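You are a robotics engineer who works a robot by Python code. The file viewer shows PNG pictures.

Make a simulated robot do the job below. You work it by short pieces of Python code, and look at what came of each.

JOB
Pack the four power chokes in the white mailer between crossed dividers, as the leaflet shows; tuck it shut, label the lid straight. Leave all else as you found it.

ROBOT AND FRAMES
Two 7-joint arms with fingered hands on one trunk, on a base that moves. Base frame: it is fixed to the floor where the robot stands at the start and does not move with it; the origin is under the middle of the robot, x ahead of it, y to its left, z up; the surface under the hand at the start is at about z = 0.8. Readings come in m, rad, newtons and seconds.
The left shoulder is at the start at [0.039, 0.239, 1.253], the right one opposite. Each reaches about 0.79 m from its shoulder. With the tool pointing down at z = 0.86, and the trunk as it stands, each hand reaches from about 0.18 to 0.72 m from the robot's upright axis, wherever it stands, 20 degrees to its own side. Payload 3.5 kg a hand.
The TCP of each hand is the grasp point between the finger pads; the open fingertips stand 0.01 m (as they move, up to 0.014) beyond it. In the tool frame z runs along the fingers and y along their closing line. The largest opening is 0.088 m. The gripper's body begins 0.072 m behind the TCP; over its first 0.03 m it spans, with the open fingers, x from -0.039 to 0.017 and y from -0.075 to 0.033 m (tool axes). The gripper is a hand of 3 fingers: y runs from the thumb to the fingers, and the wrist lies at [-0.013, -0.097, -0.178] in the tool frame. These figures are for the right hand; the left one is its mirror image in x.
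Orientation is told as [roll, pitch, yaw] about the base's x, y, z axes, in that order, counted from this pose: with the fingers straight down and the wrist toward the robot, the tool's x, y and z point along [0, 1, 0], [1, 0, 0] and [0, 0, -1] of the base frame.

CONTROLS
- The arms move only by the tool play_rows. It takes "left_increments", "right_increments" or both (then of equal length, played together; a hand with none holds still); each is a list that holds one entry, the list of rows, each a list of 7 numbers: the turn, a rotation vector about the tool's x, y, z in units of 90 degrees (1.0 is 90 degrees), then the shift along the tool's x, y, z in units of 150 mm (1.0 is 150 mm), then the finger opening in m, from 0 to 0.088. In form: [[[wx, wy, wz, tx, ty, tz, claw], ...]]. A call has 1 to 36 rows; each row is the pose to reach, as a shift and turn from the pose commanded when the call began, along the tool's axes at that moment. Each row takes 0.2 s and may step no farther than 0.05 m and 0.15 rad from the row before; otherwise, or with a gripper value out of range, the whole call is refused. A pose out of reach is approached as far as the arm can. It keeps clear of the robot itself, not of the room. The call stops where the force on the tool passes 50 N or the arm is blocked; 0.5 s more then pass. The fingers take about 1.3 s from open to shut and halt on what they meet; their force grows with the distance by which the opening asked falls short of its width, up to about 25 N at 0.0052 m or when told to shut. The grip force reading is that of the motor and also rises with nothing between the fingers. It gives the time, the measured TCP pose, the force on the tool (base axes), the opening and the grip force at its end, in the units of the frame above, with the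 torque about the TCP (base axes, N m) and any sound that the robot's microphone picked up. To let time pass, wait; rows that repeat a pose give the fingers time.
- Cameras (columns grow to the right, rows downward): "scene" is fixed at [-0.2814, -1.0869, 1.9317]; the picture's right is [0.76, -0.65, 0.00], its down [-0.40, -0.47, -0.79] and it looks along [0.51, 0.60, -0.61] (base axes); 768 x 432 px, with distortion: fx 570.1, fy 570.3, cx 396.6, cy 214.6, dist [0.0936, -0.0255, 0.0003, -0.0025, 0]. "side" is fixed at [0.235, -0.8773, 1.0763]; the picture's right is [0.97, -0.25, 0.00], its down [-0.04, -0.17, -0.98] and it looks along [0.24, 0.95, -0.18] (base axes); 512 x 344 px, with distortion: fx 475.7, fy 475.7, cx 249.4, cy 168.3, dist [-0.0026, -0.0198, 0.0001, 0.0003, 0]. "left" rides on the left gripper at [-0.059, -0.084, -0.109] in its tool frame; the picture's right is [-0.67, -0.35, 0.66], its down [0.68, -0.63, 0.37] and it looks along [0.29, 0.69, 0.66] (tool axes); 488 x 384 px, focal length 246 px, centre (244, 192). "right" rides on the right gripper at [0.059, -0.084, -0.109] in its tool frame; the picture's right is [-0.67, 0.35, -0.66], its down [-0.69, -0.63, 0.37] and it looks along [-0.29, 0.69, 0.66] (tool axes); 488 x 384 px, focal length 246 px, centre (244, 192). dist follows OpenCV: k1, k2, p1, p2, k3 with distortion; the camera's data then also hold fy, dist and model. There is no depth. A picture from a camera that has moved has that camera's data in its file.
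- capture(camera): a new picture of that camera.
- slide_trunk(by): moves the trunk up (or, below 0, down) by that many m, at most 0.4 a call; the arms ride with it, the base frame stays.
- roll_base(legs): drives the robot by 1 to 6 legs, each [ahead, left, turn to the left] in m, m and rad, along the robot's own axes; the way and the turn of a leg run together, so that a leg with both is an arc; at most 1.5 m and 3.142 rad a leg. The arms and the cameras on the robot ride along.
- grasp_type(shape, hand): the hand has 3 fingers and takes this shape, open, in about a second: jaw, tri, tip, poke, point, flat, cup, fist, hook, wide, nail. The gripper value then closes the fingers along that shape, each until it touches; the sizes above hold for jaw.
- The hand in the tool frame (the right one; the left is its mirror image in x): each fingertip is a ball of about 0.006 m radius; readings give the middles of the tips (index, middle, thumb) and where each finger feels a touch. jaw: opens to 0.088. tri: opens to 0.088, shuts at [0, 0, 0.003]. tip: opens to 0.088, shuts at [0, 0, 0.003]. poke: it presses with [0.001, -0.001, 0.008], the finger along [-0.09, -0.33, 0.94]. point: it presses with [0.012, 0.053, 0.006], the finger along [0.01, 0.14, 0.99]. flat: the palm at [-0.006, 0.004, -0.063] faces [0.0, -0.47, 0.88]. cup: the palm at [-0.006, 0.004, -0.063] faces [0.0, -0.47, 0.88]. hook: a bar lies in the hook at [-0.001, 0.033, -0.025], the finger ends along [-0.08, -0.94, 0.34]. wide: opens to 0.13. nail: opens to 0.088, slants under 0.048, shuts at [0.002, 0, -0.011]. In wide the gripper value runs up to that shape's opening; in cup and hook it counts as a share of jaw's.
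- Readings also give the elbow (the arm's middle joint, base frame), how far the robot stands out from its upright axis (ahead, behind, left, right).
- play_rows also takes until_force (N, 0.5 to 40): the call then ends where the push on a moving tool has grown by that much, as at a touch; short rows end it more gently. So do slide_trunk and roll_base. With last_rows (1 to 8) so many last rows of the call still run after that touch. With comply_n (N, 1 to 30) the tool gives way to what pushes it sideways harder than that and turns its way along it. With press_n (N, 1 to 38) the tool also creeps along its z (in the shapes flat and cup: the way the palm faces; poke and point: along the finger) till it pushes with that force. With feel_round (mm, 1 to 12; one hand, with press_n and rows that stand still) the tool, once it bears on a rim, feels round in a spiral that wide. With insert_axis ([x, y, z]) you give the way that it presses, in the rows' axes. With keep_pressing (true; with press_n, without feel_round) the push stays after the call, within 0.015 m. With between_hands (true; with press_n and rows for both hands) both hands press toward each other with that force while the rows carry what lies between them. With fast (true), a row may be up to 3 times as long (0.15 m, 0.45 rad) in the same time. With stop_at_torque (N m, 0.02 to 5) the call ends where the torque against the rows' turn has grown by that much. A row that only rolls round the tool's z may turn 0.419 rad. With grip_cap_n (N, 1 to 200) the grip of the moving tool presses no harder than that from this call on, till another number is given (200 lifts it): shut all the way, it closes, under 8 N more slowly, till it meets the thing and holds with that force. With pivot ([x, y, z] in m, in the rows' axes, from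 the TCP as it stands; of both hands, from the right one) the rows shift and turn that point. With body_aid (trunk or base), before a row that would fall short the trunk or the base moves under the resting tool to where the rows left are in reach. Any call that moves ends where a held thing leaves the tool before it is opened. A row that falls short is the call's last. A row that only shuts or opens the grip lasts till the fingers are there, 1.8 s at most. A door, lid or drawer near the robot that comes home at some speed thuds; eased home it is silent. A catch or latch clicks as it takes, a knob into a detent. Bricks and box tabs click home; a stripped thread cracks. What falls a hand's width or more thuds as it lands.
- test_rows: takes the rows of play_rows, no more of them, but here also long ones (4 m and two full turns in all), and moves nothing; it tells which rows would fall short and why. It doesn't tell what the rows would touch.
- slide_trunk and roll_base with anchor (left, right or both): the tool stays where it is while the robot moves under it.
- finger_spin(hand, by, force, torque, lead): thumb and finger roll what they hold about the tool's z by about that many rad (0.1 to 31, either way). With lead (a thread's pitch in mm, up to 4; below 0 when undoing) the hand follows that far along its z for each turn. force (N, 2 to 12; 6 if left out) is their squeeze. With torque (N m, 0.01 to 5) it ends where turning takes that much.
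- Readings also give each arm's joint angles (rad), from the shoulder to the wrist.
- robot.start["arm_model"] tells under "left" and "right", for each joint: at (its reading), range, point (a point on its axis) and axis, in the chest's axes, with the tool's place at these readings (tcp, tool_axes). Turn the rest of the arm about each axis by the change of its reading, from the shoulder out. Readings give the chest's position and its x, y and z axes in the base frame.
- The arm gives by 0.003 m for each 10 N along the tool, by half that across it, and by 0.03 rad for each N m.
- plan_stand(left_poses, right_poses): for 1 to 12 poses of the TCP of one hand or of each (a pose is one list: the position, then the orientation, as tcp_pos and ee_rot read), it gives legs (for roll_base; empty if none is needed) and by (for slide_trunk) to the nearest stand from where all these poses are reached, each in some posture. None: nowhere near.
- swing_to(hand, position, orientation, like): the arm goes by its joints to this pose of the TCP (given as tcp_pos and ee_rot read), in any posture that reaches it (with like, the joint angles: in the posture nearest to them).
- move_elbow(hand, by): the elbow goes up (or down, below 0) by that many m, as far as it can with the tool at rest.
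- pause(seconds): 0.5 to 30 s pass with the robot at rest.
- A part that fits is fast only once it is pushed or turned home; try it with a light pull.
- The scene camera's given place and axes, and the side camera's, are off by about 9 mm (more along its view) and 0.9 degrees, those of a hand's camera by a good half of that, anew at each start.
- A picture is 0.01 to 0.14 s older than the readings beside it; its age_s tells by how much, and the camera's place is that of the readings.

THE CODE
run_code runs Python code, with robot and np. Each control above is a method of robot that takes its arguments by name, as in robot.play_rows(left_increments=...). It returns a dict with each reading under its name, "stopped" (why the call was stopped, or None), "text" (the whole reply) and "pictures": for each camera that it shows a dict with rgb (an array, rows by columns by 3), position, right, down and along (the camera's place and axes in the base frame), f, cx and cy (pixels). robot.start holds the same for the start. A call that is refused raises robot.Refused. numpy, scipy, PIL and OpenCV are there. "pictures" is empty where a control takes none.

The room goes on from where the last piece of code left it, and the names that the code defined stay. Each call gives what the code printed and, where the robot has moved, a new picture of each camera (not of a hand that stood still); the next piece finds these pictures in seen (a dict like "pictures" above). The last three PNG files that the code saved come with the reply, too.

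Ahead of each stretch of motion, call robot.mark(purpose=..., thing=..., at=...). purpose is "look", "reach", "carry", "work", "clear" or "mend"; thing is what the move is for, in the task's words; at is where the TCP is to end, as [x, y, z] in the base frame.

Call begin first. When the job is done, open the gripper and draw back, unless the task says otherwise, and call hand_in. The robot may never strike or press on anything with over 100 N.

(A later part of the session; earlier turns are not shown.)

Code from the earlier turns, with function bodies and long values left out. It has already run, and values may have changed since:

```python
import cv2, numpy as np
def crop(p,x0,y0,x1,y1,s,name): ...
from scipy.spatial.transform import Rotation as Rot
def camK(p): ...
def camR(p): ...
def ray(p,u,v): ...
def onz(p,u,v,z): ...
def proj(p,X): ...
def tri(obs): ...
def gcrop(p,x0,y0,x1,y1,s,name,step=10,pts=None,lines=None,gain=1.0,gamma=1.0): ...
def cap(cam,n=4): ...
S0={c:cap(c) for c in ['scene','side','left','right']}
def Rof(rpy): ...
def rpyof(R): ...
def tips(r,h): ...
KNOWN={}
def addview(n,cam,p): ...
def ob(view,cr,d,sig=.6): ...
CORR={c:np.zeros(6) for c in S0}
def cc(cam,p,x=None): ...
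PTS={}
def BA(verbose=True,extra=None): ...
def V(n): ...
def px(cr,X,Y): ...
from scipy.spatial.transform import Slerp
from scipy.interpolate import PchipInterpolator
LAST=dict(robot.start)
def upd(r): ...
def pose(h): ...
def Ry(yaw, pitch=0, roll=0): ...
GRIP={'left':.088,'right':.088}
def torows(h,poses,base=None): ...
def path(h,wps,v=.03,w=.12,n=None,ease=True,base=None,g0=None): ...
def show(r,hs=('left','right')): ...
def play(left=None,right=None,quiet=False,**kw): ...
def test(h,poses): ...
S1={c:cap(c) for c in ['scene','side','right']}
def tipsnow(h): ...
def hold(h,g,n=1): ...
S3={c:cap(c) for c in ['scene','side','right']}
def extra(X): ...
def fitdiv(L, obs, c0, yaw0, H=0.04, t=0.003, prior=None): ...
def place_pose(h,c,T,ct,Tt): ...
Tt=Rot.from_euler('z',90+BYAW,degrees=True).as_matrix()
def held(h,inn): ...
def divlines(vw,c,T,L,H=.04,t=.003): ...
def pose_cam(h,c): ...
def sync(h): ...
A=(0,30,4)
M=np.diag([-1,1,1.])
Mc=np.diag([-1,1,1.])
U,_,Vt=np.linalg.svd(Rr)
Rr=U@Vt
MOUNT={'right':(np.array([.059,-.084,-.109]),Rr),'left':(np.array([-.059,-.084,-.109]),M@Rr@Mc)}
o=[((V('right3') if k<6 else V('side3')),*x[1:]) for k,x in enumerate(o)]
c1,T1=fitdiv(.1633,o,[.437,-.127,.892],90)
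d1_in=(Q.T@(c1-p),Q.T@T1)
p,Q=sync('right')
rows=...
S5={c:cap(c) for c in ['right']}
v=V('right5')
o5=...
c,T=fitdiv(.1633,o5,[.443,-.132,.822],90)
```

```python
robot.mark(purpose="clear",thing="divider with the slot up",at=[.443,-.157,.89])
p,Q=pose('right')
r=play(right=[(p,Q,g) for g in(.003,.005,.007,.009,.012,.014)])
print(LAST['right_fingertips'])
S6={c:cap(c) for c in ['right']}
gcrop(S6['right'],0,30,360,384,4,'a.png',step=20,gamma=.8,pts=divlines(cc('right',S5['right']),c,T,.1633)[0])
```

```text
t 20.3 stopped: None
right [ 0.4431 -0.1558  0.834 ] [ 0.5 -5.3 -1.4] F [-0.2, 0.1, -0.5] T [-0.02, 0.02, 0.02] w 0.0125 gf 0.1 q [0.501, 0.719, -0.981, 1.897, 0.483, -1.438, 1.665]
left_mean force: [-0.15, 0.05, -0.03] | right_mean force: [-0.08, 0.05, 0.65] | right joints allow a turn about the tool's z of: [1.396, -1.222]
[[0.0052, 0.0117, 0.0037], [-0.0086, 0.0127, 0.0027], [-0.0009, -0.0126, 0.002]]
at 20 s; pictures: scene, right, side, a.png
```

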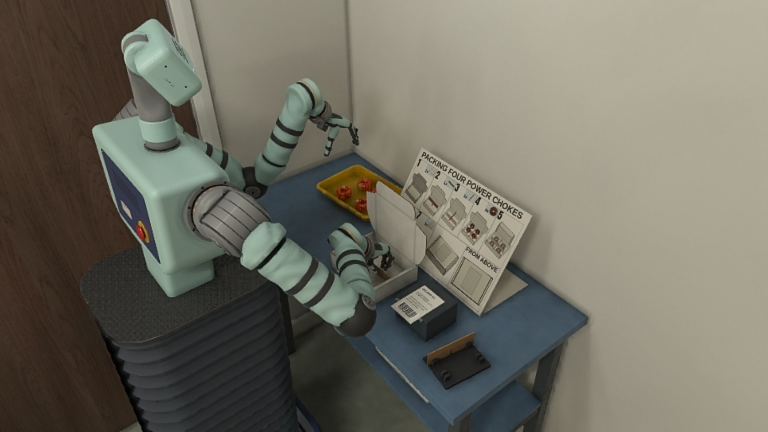

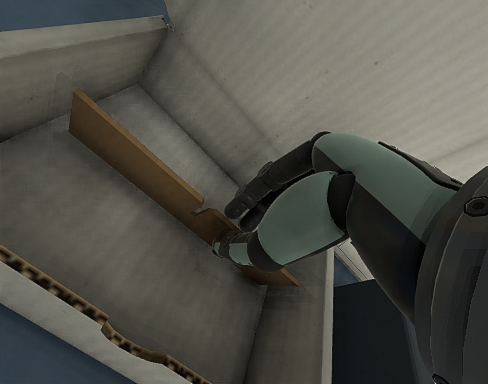

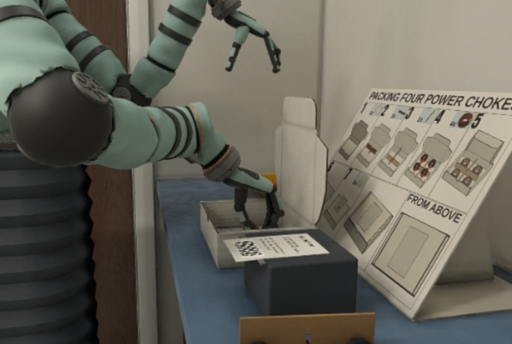

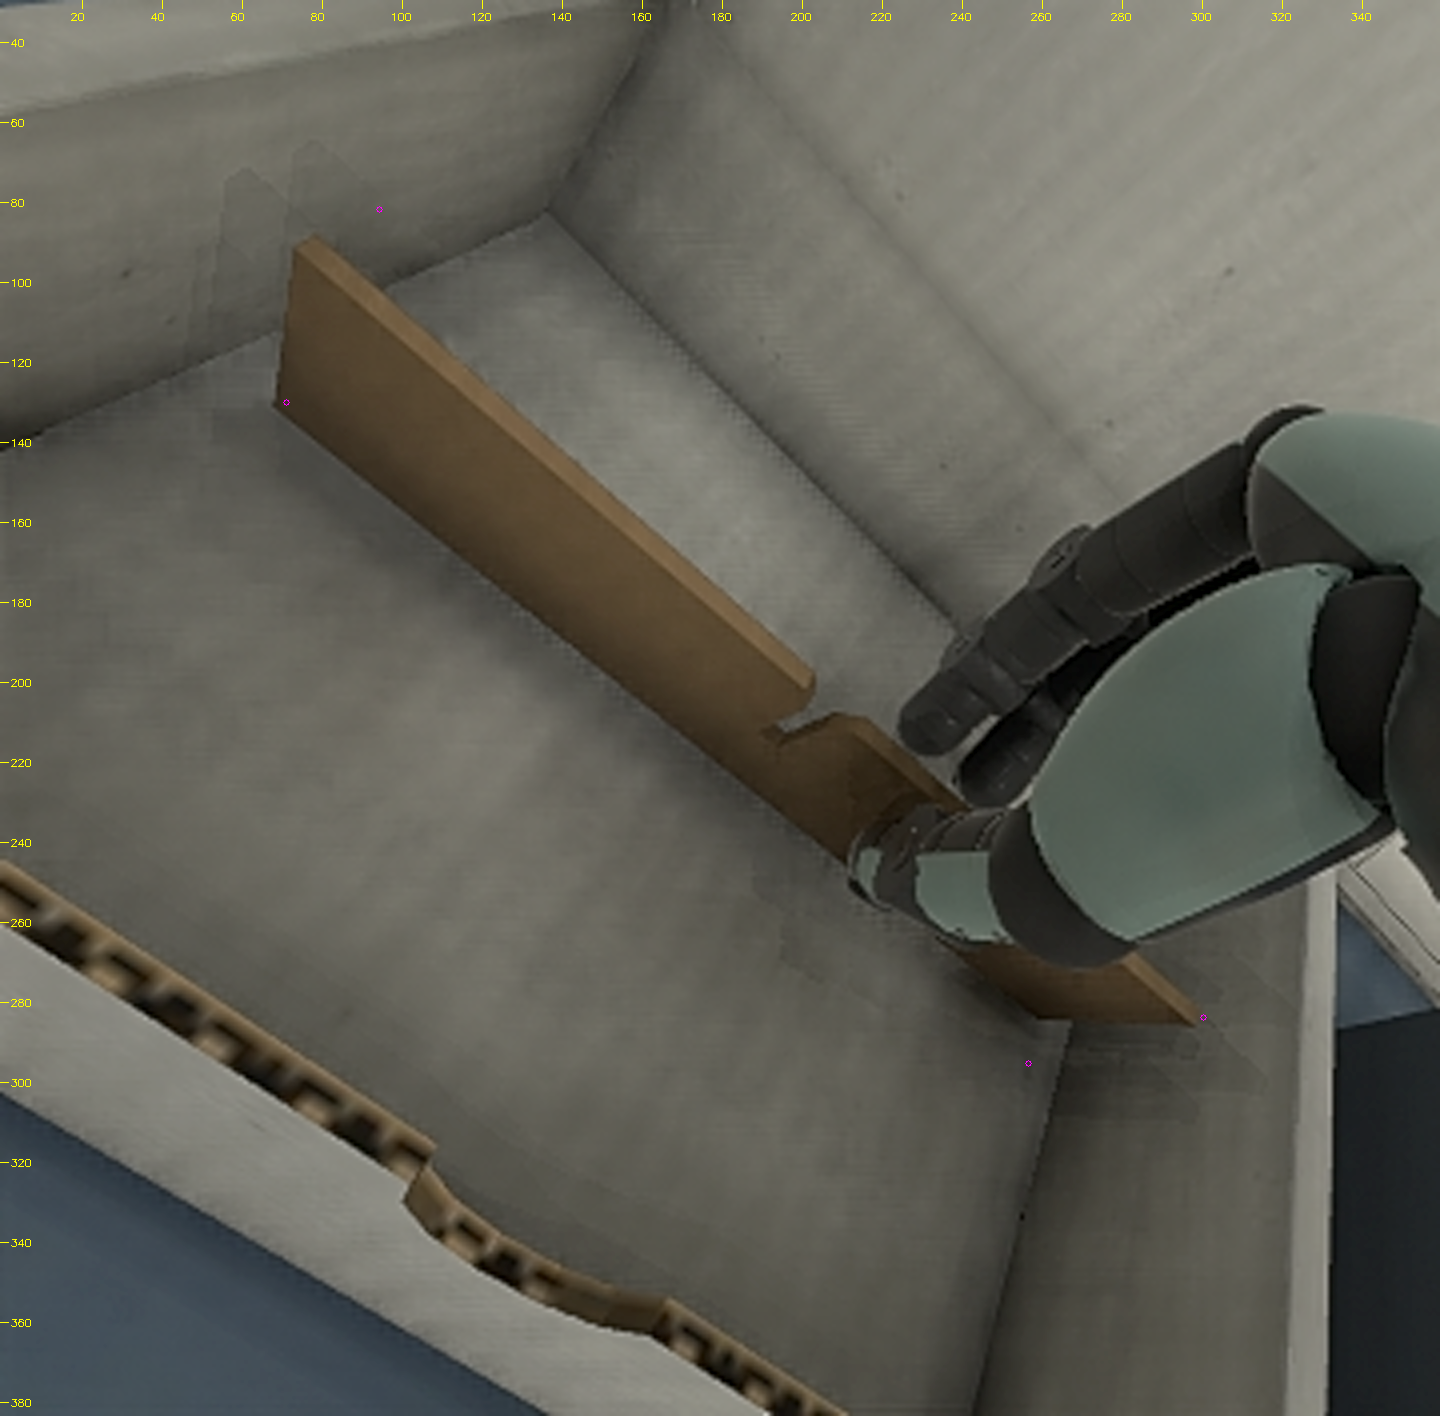

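```python
addview('right6','right',S6['right']); v=V('right6')
o6=[(v,(1,1,1),*px(A,295,245),.5),(v,(1,-1,1),*px(A,317,236),.5),(v,(1,1,-1),*px(A,273,404),.5),(v,(-1,1,-1),*px(A,1038,1019),.5),(v,(-1,1,1),*px(A,1193,1026),.5)]
c,T=fitdiv(.1633,o6,[.443,-.132,.822],90)
for a in(1,-1): print([ (c+T@np.array([a*.1633/2,.0015,s*.02])) for s in(1,-1)])
p,Q=sync('right'); print(p,tips(LAST,'right'))
print([(T.T@(t-c)) for t in tips(LAST,'right')])
print(robot.play_rows.__doc__)
```

```text
centre [ 0.4425 -0.1344  0.8204] lean(x),pitch,yaw [-14.297   -0.5133  91.7636] res [ 0.1  0.8 -0.2 -1.1  0.2  0.5 -0.6 -0.3  0.4  0.2]
[array([ 0.4336, -0.0532,  0.8401]), array([ 0.4434, -0.0525,  0.8014])]
[array([ 0.4386, -0.2164,  0.8387]), array([ 0.4484, -0.2158,  0.7999])]
[ 0.4434 -0.1577  0.8334] [[ 0.4555 -0.1528  0.8308]
 [ 0.456  -0.1666  0.8318]
 [ 0.431  -0.1583  0.8302]]
[array([-0.0186, -0.0147,  0.0072]), array([-0.0325, -0.0151,  0.0082]), array([-0.0234,  0.0094,  0.0127])]
None
at 20 s; pictures: none, as the robot has not moved
```

```python
robot.mark(purpose="mend",thing="divider with the slot up",at=[.443,-.157,.8335])
r=play(right=hold('right',0.0,1),grip_cap_n=5)
print(LAST['right_fingertips'])
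S7={c:cap(c) for c in ['right']}
c5,T5=fitdiv(.1633,o5,[.443,-.132,.822],90)
gcrop(S7['right'],0,30,360,384,4,'a.png',step=20,gamma=.8,pts=divlines(cc('right',S5['right']),c5,T5,.1633)[0])
```

```text
t 21.4 stopped: None
right [ 0.4431 -0.1558  0.834 ] [ 0.5 -5.3 -1.4] F [0.6, 0.8, 0.3] T [-0.01, 0.0, 0.02] w 0.0004 gf 4.7 q [0.501, 0.719, -0.981, 1.897, 0.483, -1.438, 1.665]
left_mean force: [-0.42, -0.08, -0.02] | right_mean force: [-0.04, 0.18, 0.36] | right_touch: [[0.004, 0.0002, 0.003], [-0.0091, 0.001, 0.0026], [0.0005, -0.0027, 0.0025]] | right joints allow a turn about the tool's z of: [1.396, -1.222]
[[0.0053, 0.0039, 0.0026], [-0.0091, 0.0063, 0.0026], [0.0003, -0.0074, 0.0022]]
centre [ 0.4439 -0.1344  0.8206] lean(x),pitch,yaw [ 1.1318 -0.1551 87.7282] res [-0.1 -0.2  0.1  0.5 -0.  -0.4 -0.3  0.1  0.3 -0.1]
at 21 s; pictures: scene, right, side, a.png
```

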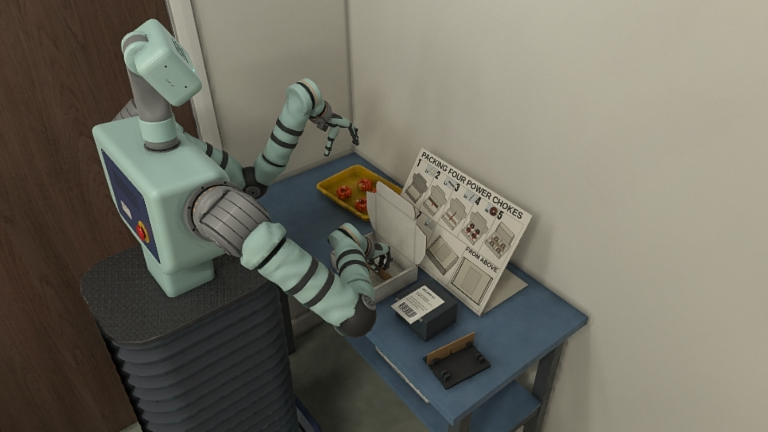

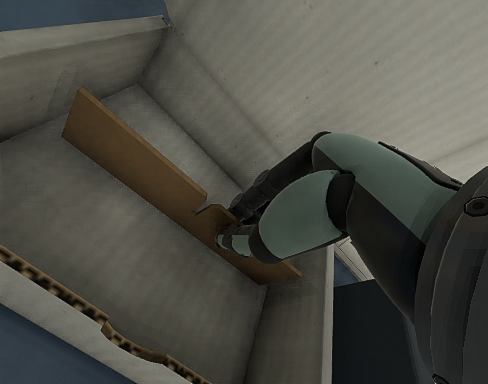

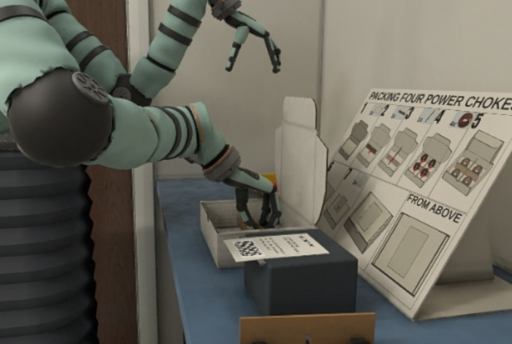

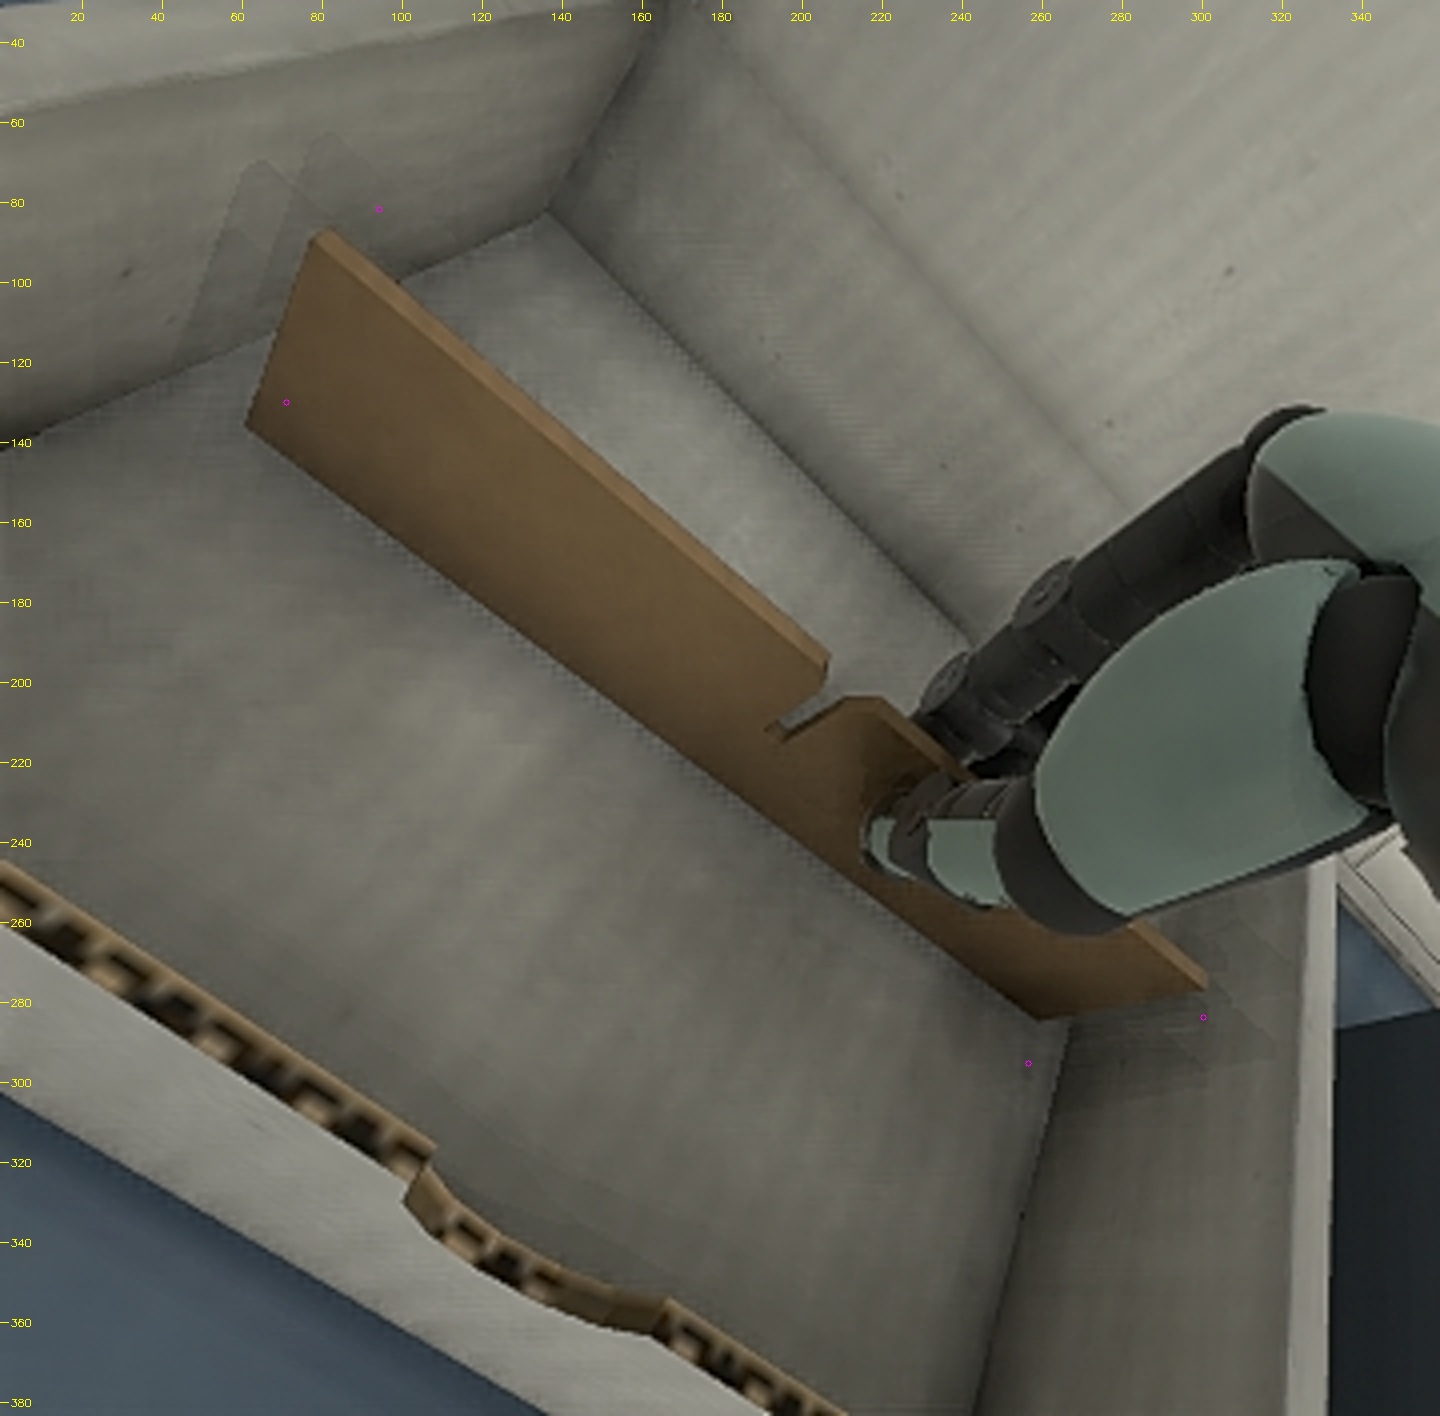

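```python
addview('right7','right',S7['right']); v=V('right7')
o7=[(v,(1,1,1),*px(A,312,236),.5),(v,(1,-1,1),*px(A,331,228),.5),(v,(1,1,-1),*px(A,245,425),.5),(v,(-1,1,-1),*px(A,1039,1021),.5),(v,(-1,1,1),*px(A,1206,988),.5)]
c,T=fitdiv(.1633,o7,[.443,-.132,.822],90)
for a in(1,-1): print([ (c+T@np.array([a*.1633/2,.0015,s*.02])) for s in(1,-1)])
print(tipsnow('right'))
```

```text
centre [ 0.4433 -0.1345  0.8206] lean(x),pitch,yaw [-3.6589 -0.1276 93.3863] res [-0.1  0.5  0.1 -0.6  0.   0.1  0.   0.  -0.  -0. ]
[array([ 0.4357, -0.0532,  0.8407]), array([ 0.4382, -0.053 ,  0.8008])]
[array([ 0.4453, -0.2162,  0.8403]), array([ 0.4479, -0.216 ,  0.8004])]
every row is in reach
right fingertips at the last pose, as now bent (base frame): [[0.447, -0.151, 0.832], [0.448, -0.165, 0.832], [0.435, -0.155, 0.832]]
{'stopped': None, 'text': 'every row is in reach\nright fingertips at the last pose, as now bent (base frame): [[0.447, -0.151, 0.832], [0.448, -0.165, 0.832], [0.435, -0.155, 0.832]]', 'every row is in reach': '', 'right fingertips at the last pose, as now bent (base frame)': [[0.447, -0.151, 0.832], [0.448, -0.165, 0.832], [0.435, -0.155, 0.832]], 'pictures': {}}
at 21 s; pictures: scene, side
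```

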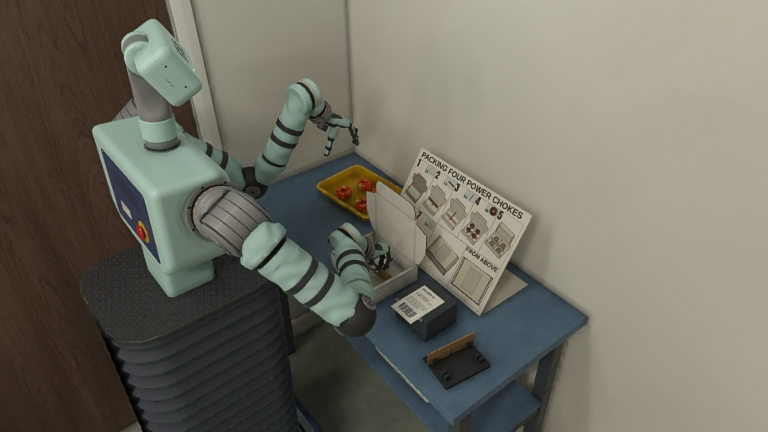

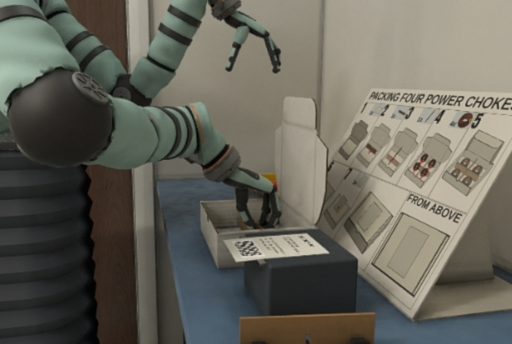

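```python
sync('right')
pt,Qt=place_pose('right',c,T,[.4437,-.1335,.8230],Tt); print(pt,np.degrees(rpyof(Qt)))
p,Q=pose('right')
r=play(right=path('right',[(p+[0,0,.002],Q,0),(pt,Qt,0)],n=5,ease=False))
S8={c:cap(c) for c in ['right']}
v=cc('right',S8['right'])
gcrop(S8['right'],0,30,360,384,4,'a.png',step=20,gamma=.8,pts=divlines(v,np.array([.4437,-.1335,.823]),Tt,.1633)[0])
```

```text
[ 0.4427 -0.1566  0.8357] [ 0.1466 -1.6699 -6.1362]
t 22.9 stopped: None
right [ 0.4412 -0.1551  0.8383] [-0.2 -1.8 -6.4] F [0.5, 0.0, 1.1] T [0.0, -0.02, 0.0] w 0.0007 gf 4.6 q [0.504, 0.665, -0.935, 1.881, 0.583, -1.588, 1.719]
right_touch: [[0.0036, 0.0004, 0.0032], [-0.009, 0.001, 0.0036], [-0.0004, -0.0028, 0.0026]] | right joints allow a turn about the tool's z of: [1.396, -1.047]
at 23 s; pictures: scene, right, side, a.png
```

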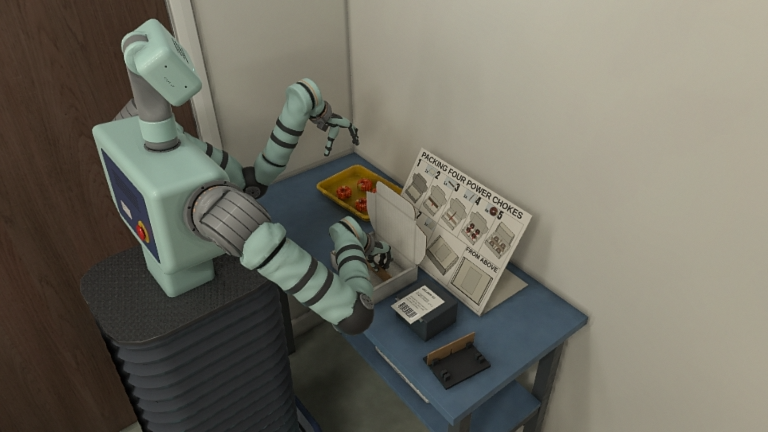

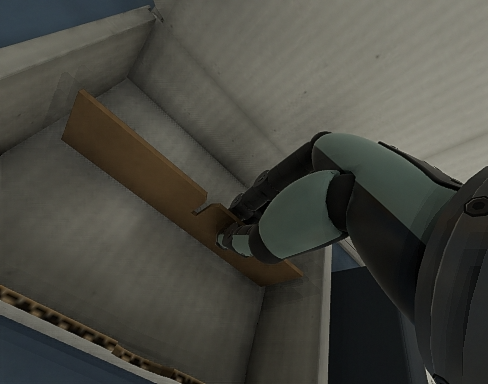

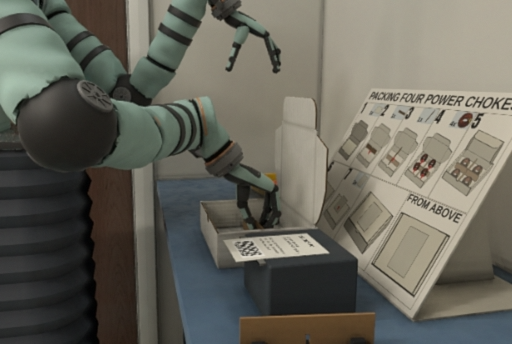

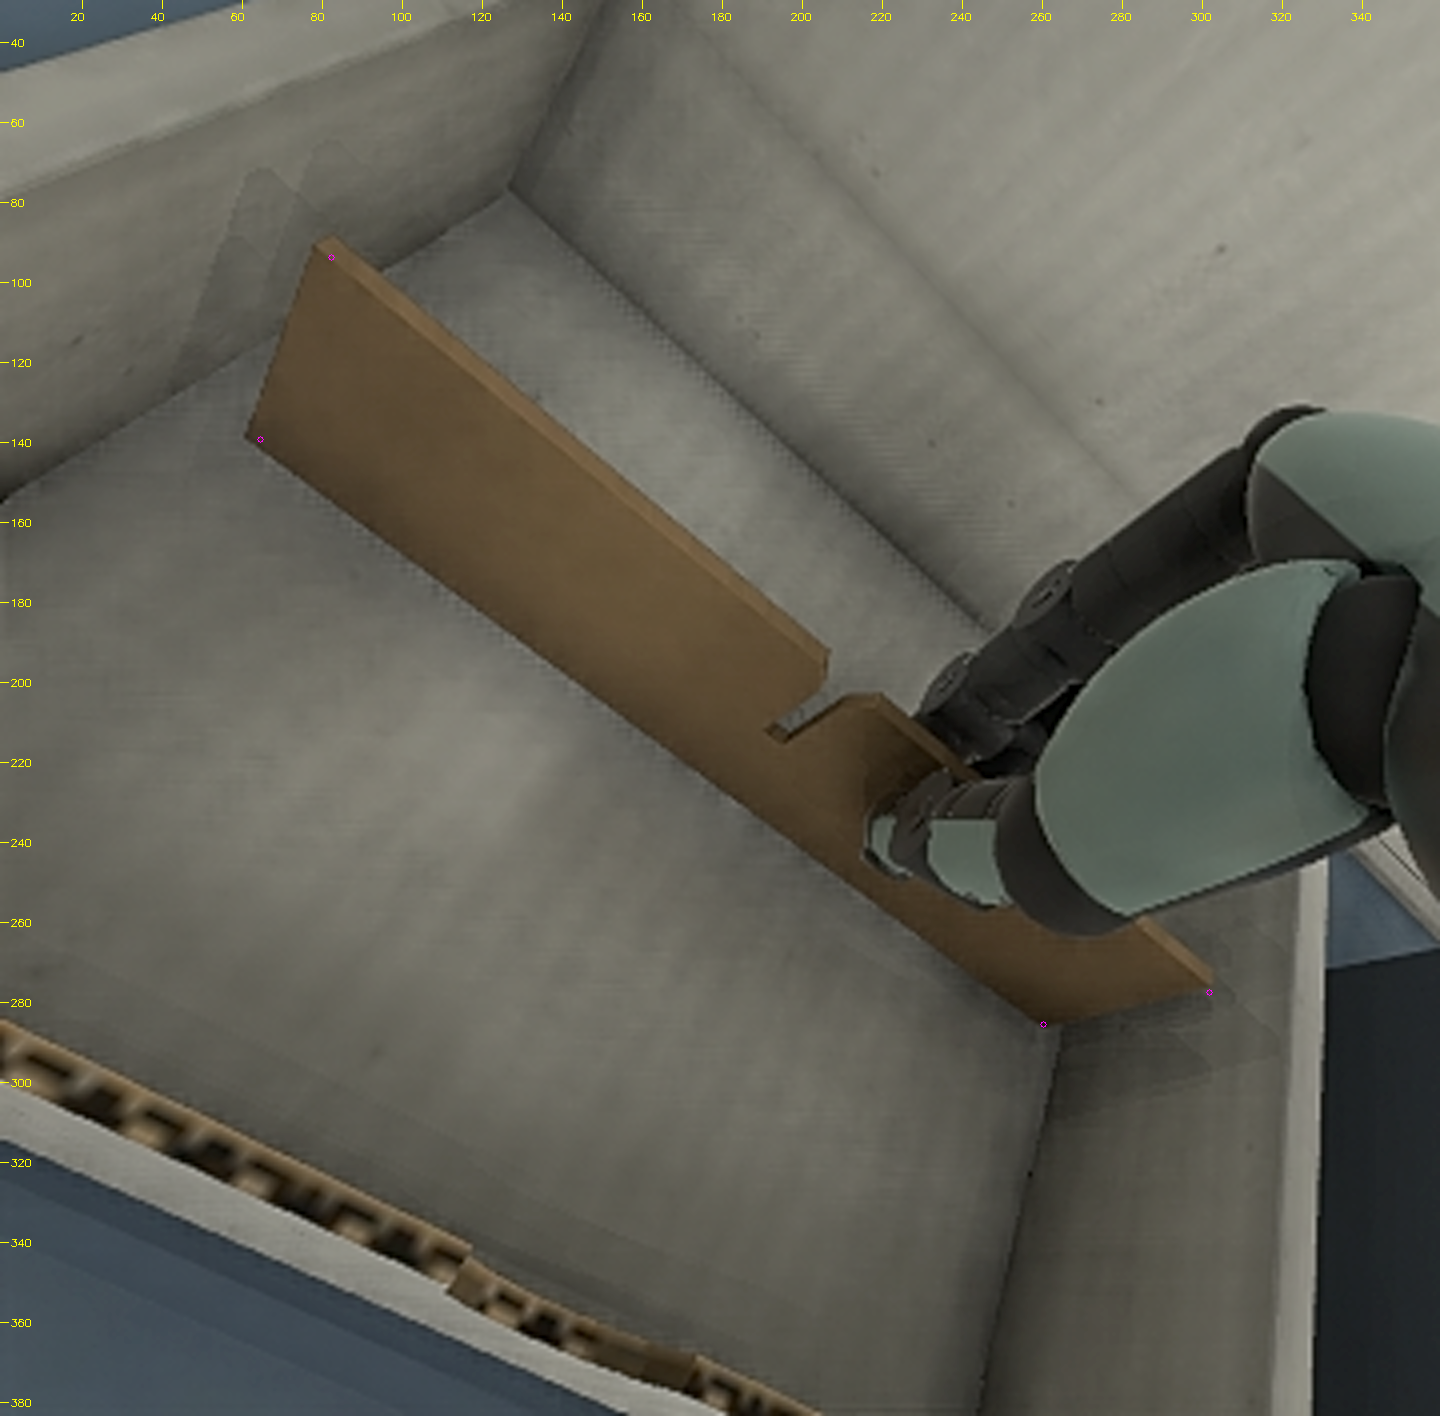

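```python
addview('right8','right',S8['right']); v=V('right8')
o8=[(v,(1,1,1),*px(A,314,244),.5),(v,(1,-1,1),*px(A,333,235),.5),(v,(1,1,-1),*px(A,244,436),.5),(v,(-1,1,-1),*px(A,1045,1026),.5),(v,(-1,1,1),*px(A,1211,984),.5)]
c,T=fitdiv(.1633,o8,[.443,-.132,.822],90)
sync('right')
pt,Qt=place_pose('right',c,T,c+[0,0,-.0025],Tt); print(pt,np.degrees(rpyof(Qt)))
r=play(right=path('right',[(pt,Qt,0)],n=3,ease=False))
S8b=cap('right',2)
robot.mark(purpose="clear",thing="divider with the slot up",at=[.443,-.157,.89])
r=play(right=hold('right',.014,1))
print(LAST['right_fingertips'])
S9={c:cap(c) for c in ['right']}
v=cc('right',S9['right'])
gcrop(S8b,0,30,360,384,3,'b.png',step=20,gamma=.8,pts=divlines(v,c+[0,0,-.0025],Tt,.1633)[0])
gcrop(S9['right'],0,30,360,384,4,'a.png',step=20,gamma=.8,pts=divlines(v,c+[0,0,-.0025],Tt,.1633)[0])
```

```text
centre [ 0.4433 -0.1315  0.8236] lean(x),pitch,yaw [ 1.8071  1.1195 88.3797] res [-0.  -0.  -0.  -0.3  0.2  0.4 -0.4 -0.2  0.2  0.1]
[ 0.442  -0.1544  0.8338] [ 1.1664 -3.4615 -6.1403]
t 23.9 stopped: None
right [ 0.4412 -0.1549  0.8349] [ 1.3 -3.5 -6.1] F [-0.6, 0.2, 0.2] T [-0.01, -0.03, -0.01] w 0.0007 gf 5.5 q [0.487, 0.677, -0.944, 1.888, 0.524, -1.525, 1.724]
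right_touch: [[0.0034, -0.0004, 0.0024], [-0.0085, 0.0009, 0.0028], [0.0, -0.0039, 0.0023]] | right joints allow a turn about the tool's z of: [1.396, -1.222]
t 25.1 stopped: None
right [ 0.4411 -0.155   0.8347] [ 1.3 -3.5 -6.1] F [-0.1, 0.3, -0.2] T [-0.01, 0.03, 0.0] w 0.0124 gf 0.0 q [0.487, 0.677, -0.944, 1.888, 0.524, -1.525, 1.723]
left_mean force: [0.02, 0.0, 0.13] | right_mean force: [-0.11, 0.0, 0.65] | right joints allow a turn about the tool's z of: [1.396, -1.222]
[[0.005, 0.0121, 0.0038], [-0.009, 0.0129, 0.0026], [-0.0001, -0.0139, 0.0037]]
at 25 s; pictures: scene, right, side, b.png, a.png
```

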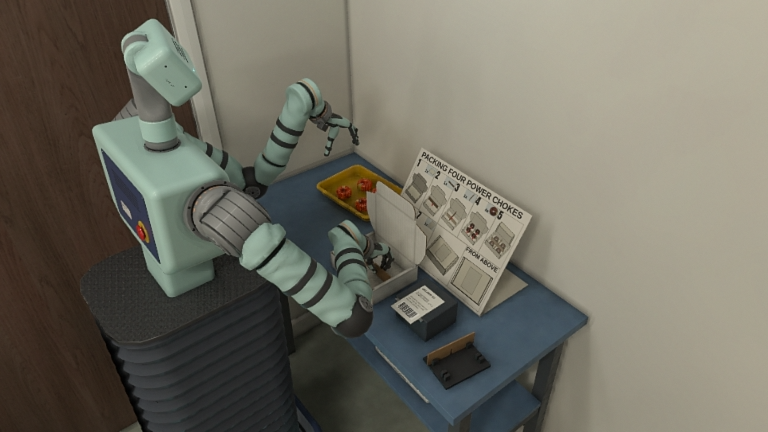

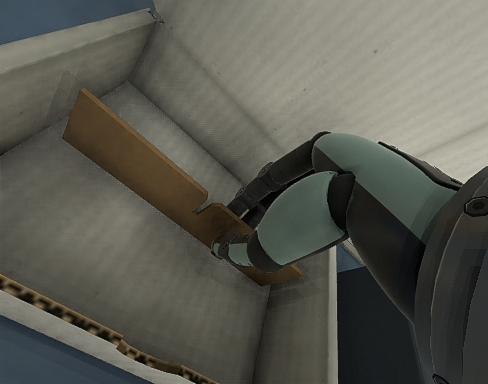

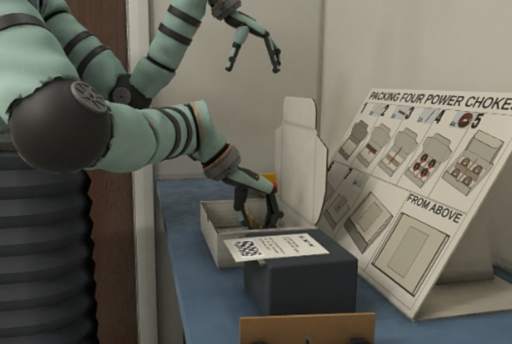

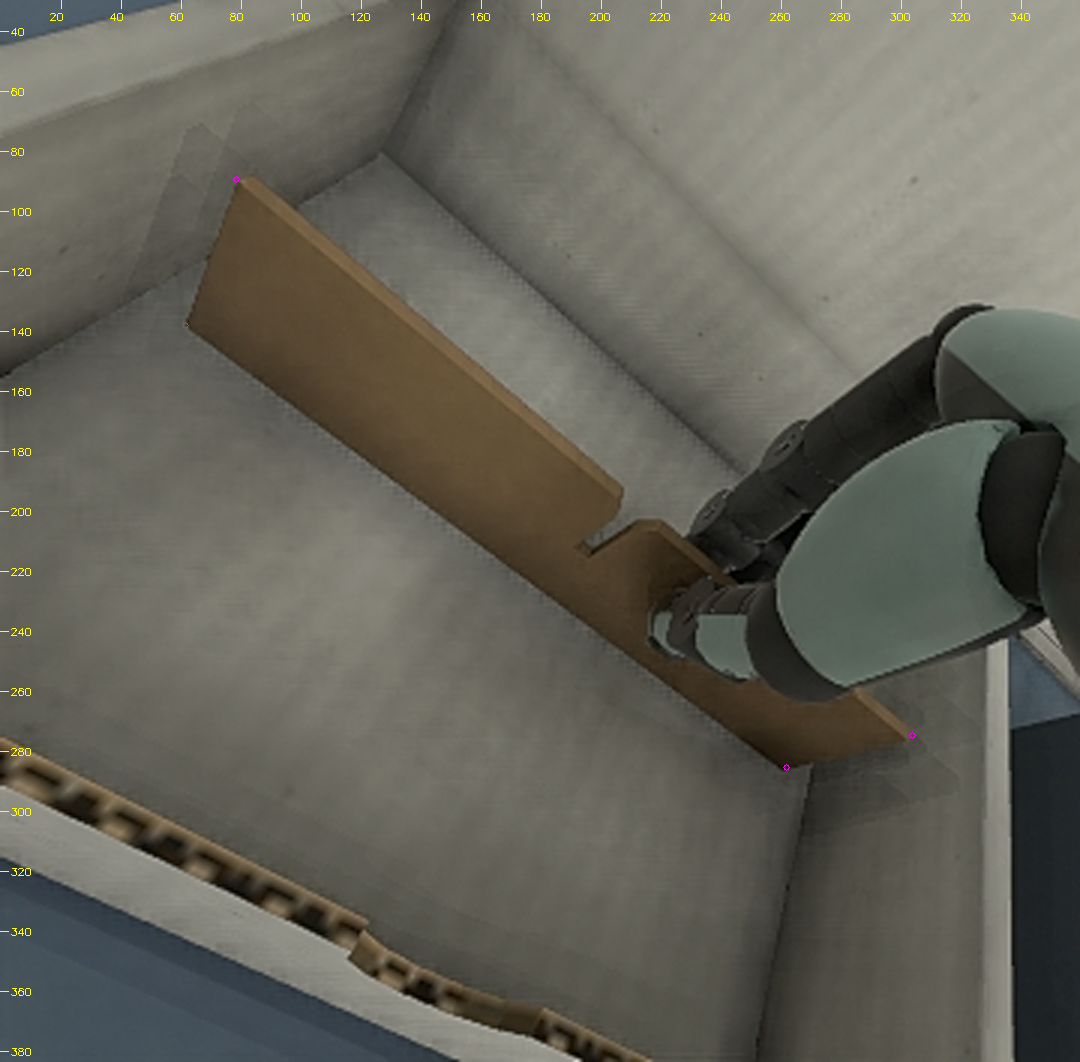

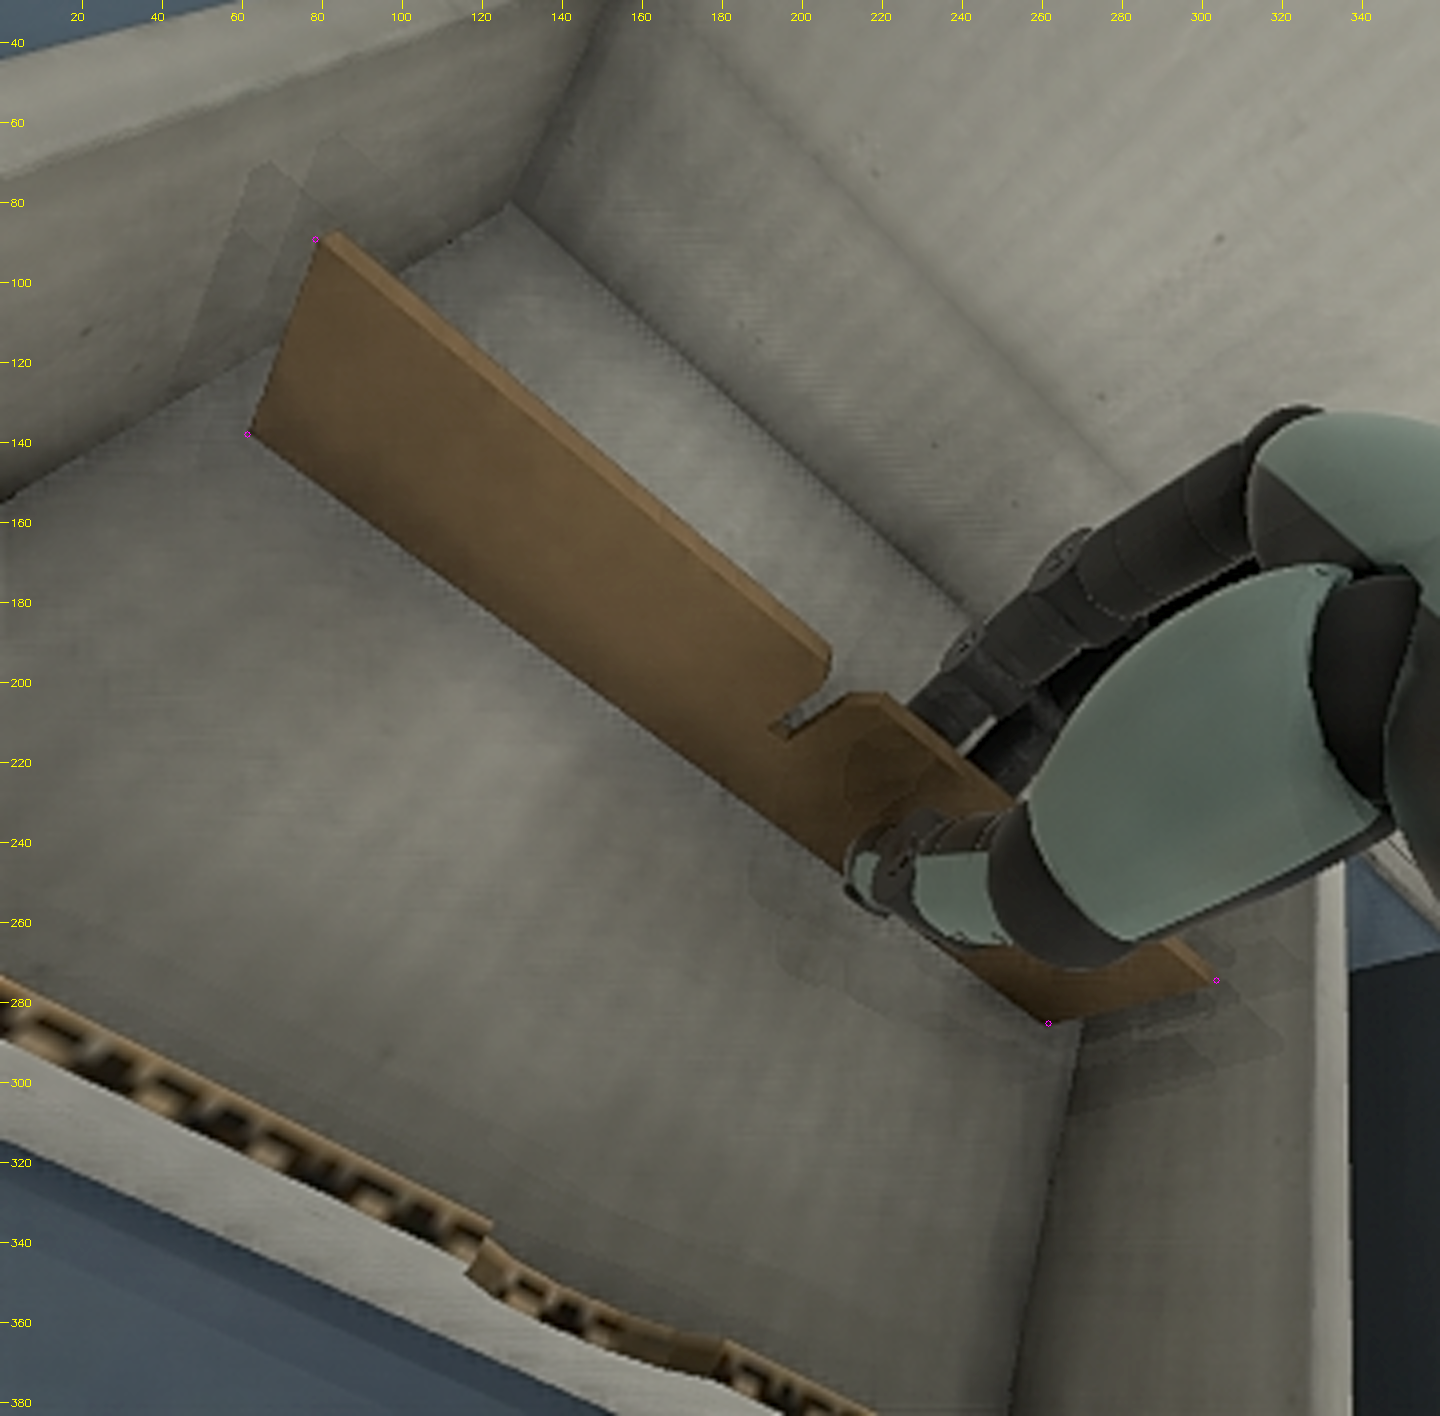

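```python
_path=path
def path(h,wps,v=.03,w=.12,n=None,ease=True,base=None,g0=None):
    p0,Q0=pose(h) if base is None else base
    Ps=[p0];Qs=[Q0];Gs=[GRIP[h] if g0 is None else g0];Vs=[]
    for wp in wps:
        p,Q,g=wp[:3]; Vs.append(wp[3] if len(wp)>3 else v)
        Ps.append(Ps[-1] if p is None else np.array(p,float));Qs.append(Qs[-1] if Q is None else Q);Gs.append(Gs[-1] if g is None else g)
    d=[max(np.linalg.norm(Ps[i+1]-Ps[i])/Vs[i],Rot.from_matrix(Qs[i].T@Qs[i+1]).magnitude()/w,1e-3) for i in range(len(Ps)-1)]
    s=np.concatenate([[0],np.cumsum(d)])
    fp=PchipInterpolator(s,np.array(Ps)); sl=Slerp(s,Rot.from_matrix(np.array(Qs)))
    N=n or max(2,int(np.ceil(s[-1]*(1.15 if ease else 1))))
    while True:
        t=np.arange(1,N+1)/N
        if ease:
            a=min(.25,2.5/N); t=np.where(t<a,t*t/(2*a),np.where(t>1-a,1-a-(1-t)**2/(2*a),t-a/2))/(1-a)
        t=np.clip(t,0,1)*s[-1]
        out=[(fp(x),sl(x).as_matrix(),float(Gs[min(len(Gs)-1,max(1,np.searchsorted(s,x-1e-9)))])) for x in t]
        pp=[p0]+[o[0] for o in out]; qq=[Q0]+[o[1] for o in out]
        if n or (max(np.linalg.norm(b-a_) for a_,b in zip(pp,pp[1:]))<.048 and max(Rot.from_matrix(a_.T@b).magnitude() for a_,b in zip(qq,qq[1:]))<.147): return out
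        N+=1
addview('right9','right',S9['right']); v=V('right9')
o9=[(v,(1,1,1),*px(A,319,237),.5),(v,(1,-1,1),*px(A,338,229),.5),(v,(1,1,-1),*px(A,248,432),.5),(v,(-1,1,-1),*px(A,1049,1023),.5),(v,(-1,1,1),*px(A,1217,982),.7)]
c_d1,T_d1=fitdiv(.1633,o9,[.443,-.132,.822],90)
p,Q=sync('right')
robot.mark(purpose="reach",thing="divider with the slot down",at=[.381,-.4735,.838])
pp=path('right',[(p+[0,0,.035],Q,.024,.012),([.425,-.20,.925],Ry(8),.024),([.395,-.36,.935],Ry(48),.024),([.381,-.465,.905],Ry(78),.024),([.381,-.4735,.872],Ry(81.4),.024,.02)],v=.035,w=.12)
print(len(pp)); r=play(right=pp)
S10={c:cap(c) for c in ['right','scene']}
addview('right10','right',S10['right']); v=V('right10')
gcrop(S10['right'],60,60,420,384,4,'a.png',step=20,gamma=.8,pts=proj(v,[PTS['d2near'],PTS['d2far'],PTS['d2nb']]))
gcrop(S10['scene'],320,170,440,310,8,'b.png',gamma=.9)
print(sync('right')[0],LAST['right_fingertips'])
```

```text
centre [ 0.4432 -0.1319  0.8216] lean(x),pitch,yaw [-0.0636 -0.3849 88.8038] res [ 0.   0.4 -0.  -0.4  0.   0.  -0.1  0.1  0.1 -0.1]
20
t 30.0 stopped: None
right [ 0.3802 -0.4728  0.8738] [ 0.2  0.2 81.2] F [0.3, 0.0, -0.5] T [0.01, -0.01, 0.02] w 0.0218 gf 0.1 q [0.386, 1.299, -0.656, 1.225, 2.543, -1.45, -1.337]
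right joints allow a turn about the tool's z of: [1.047, -2.967]
[ 0.3816 -0.4738  0.8745] [[0.005, 0.0173, 0.0039], [-0.0085, 0.0181, 0.0026], [-0.0007, -0.0181, 0.0035]]
at 30 s; pictures: scene, right, side, a.png, b.png
```

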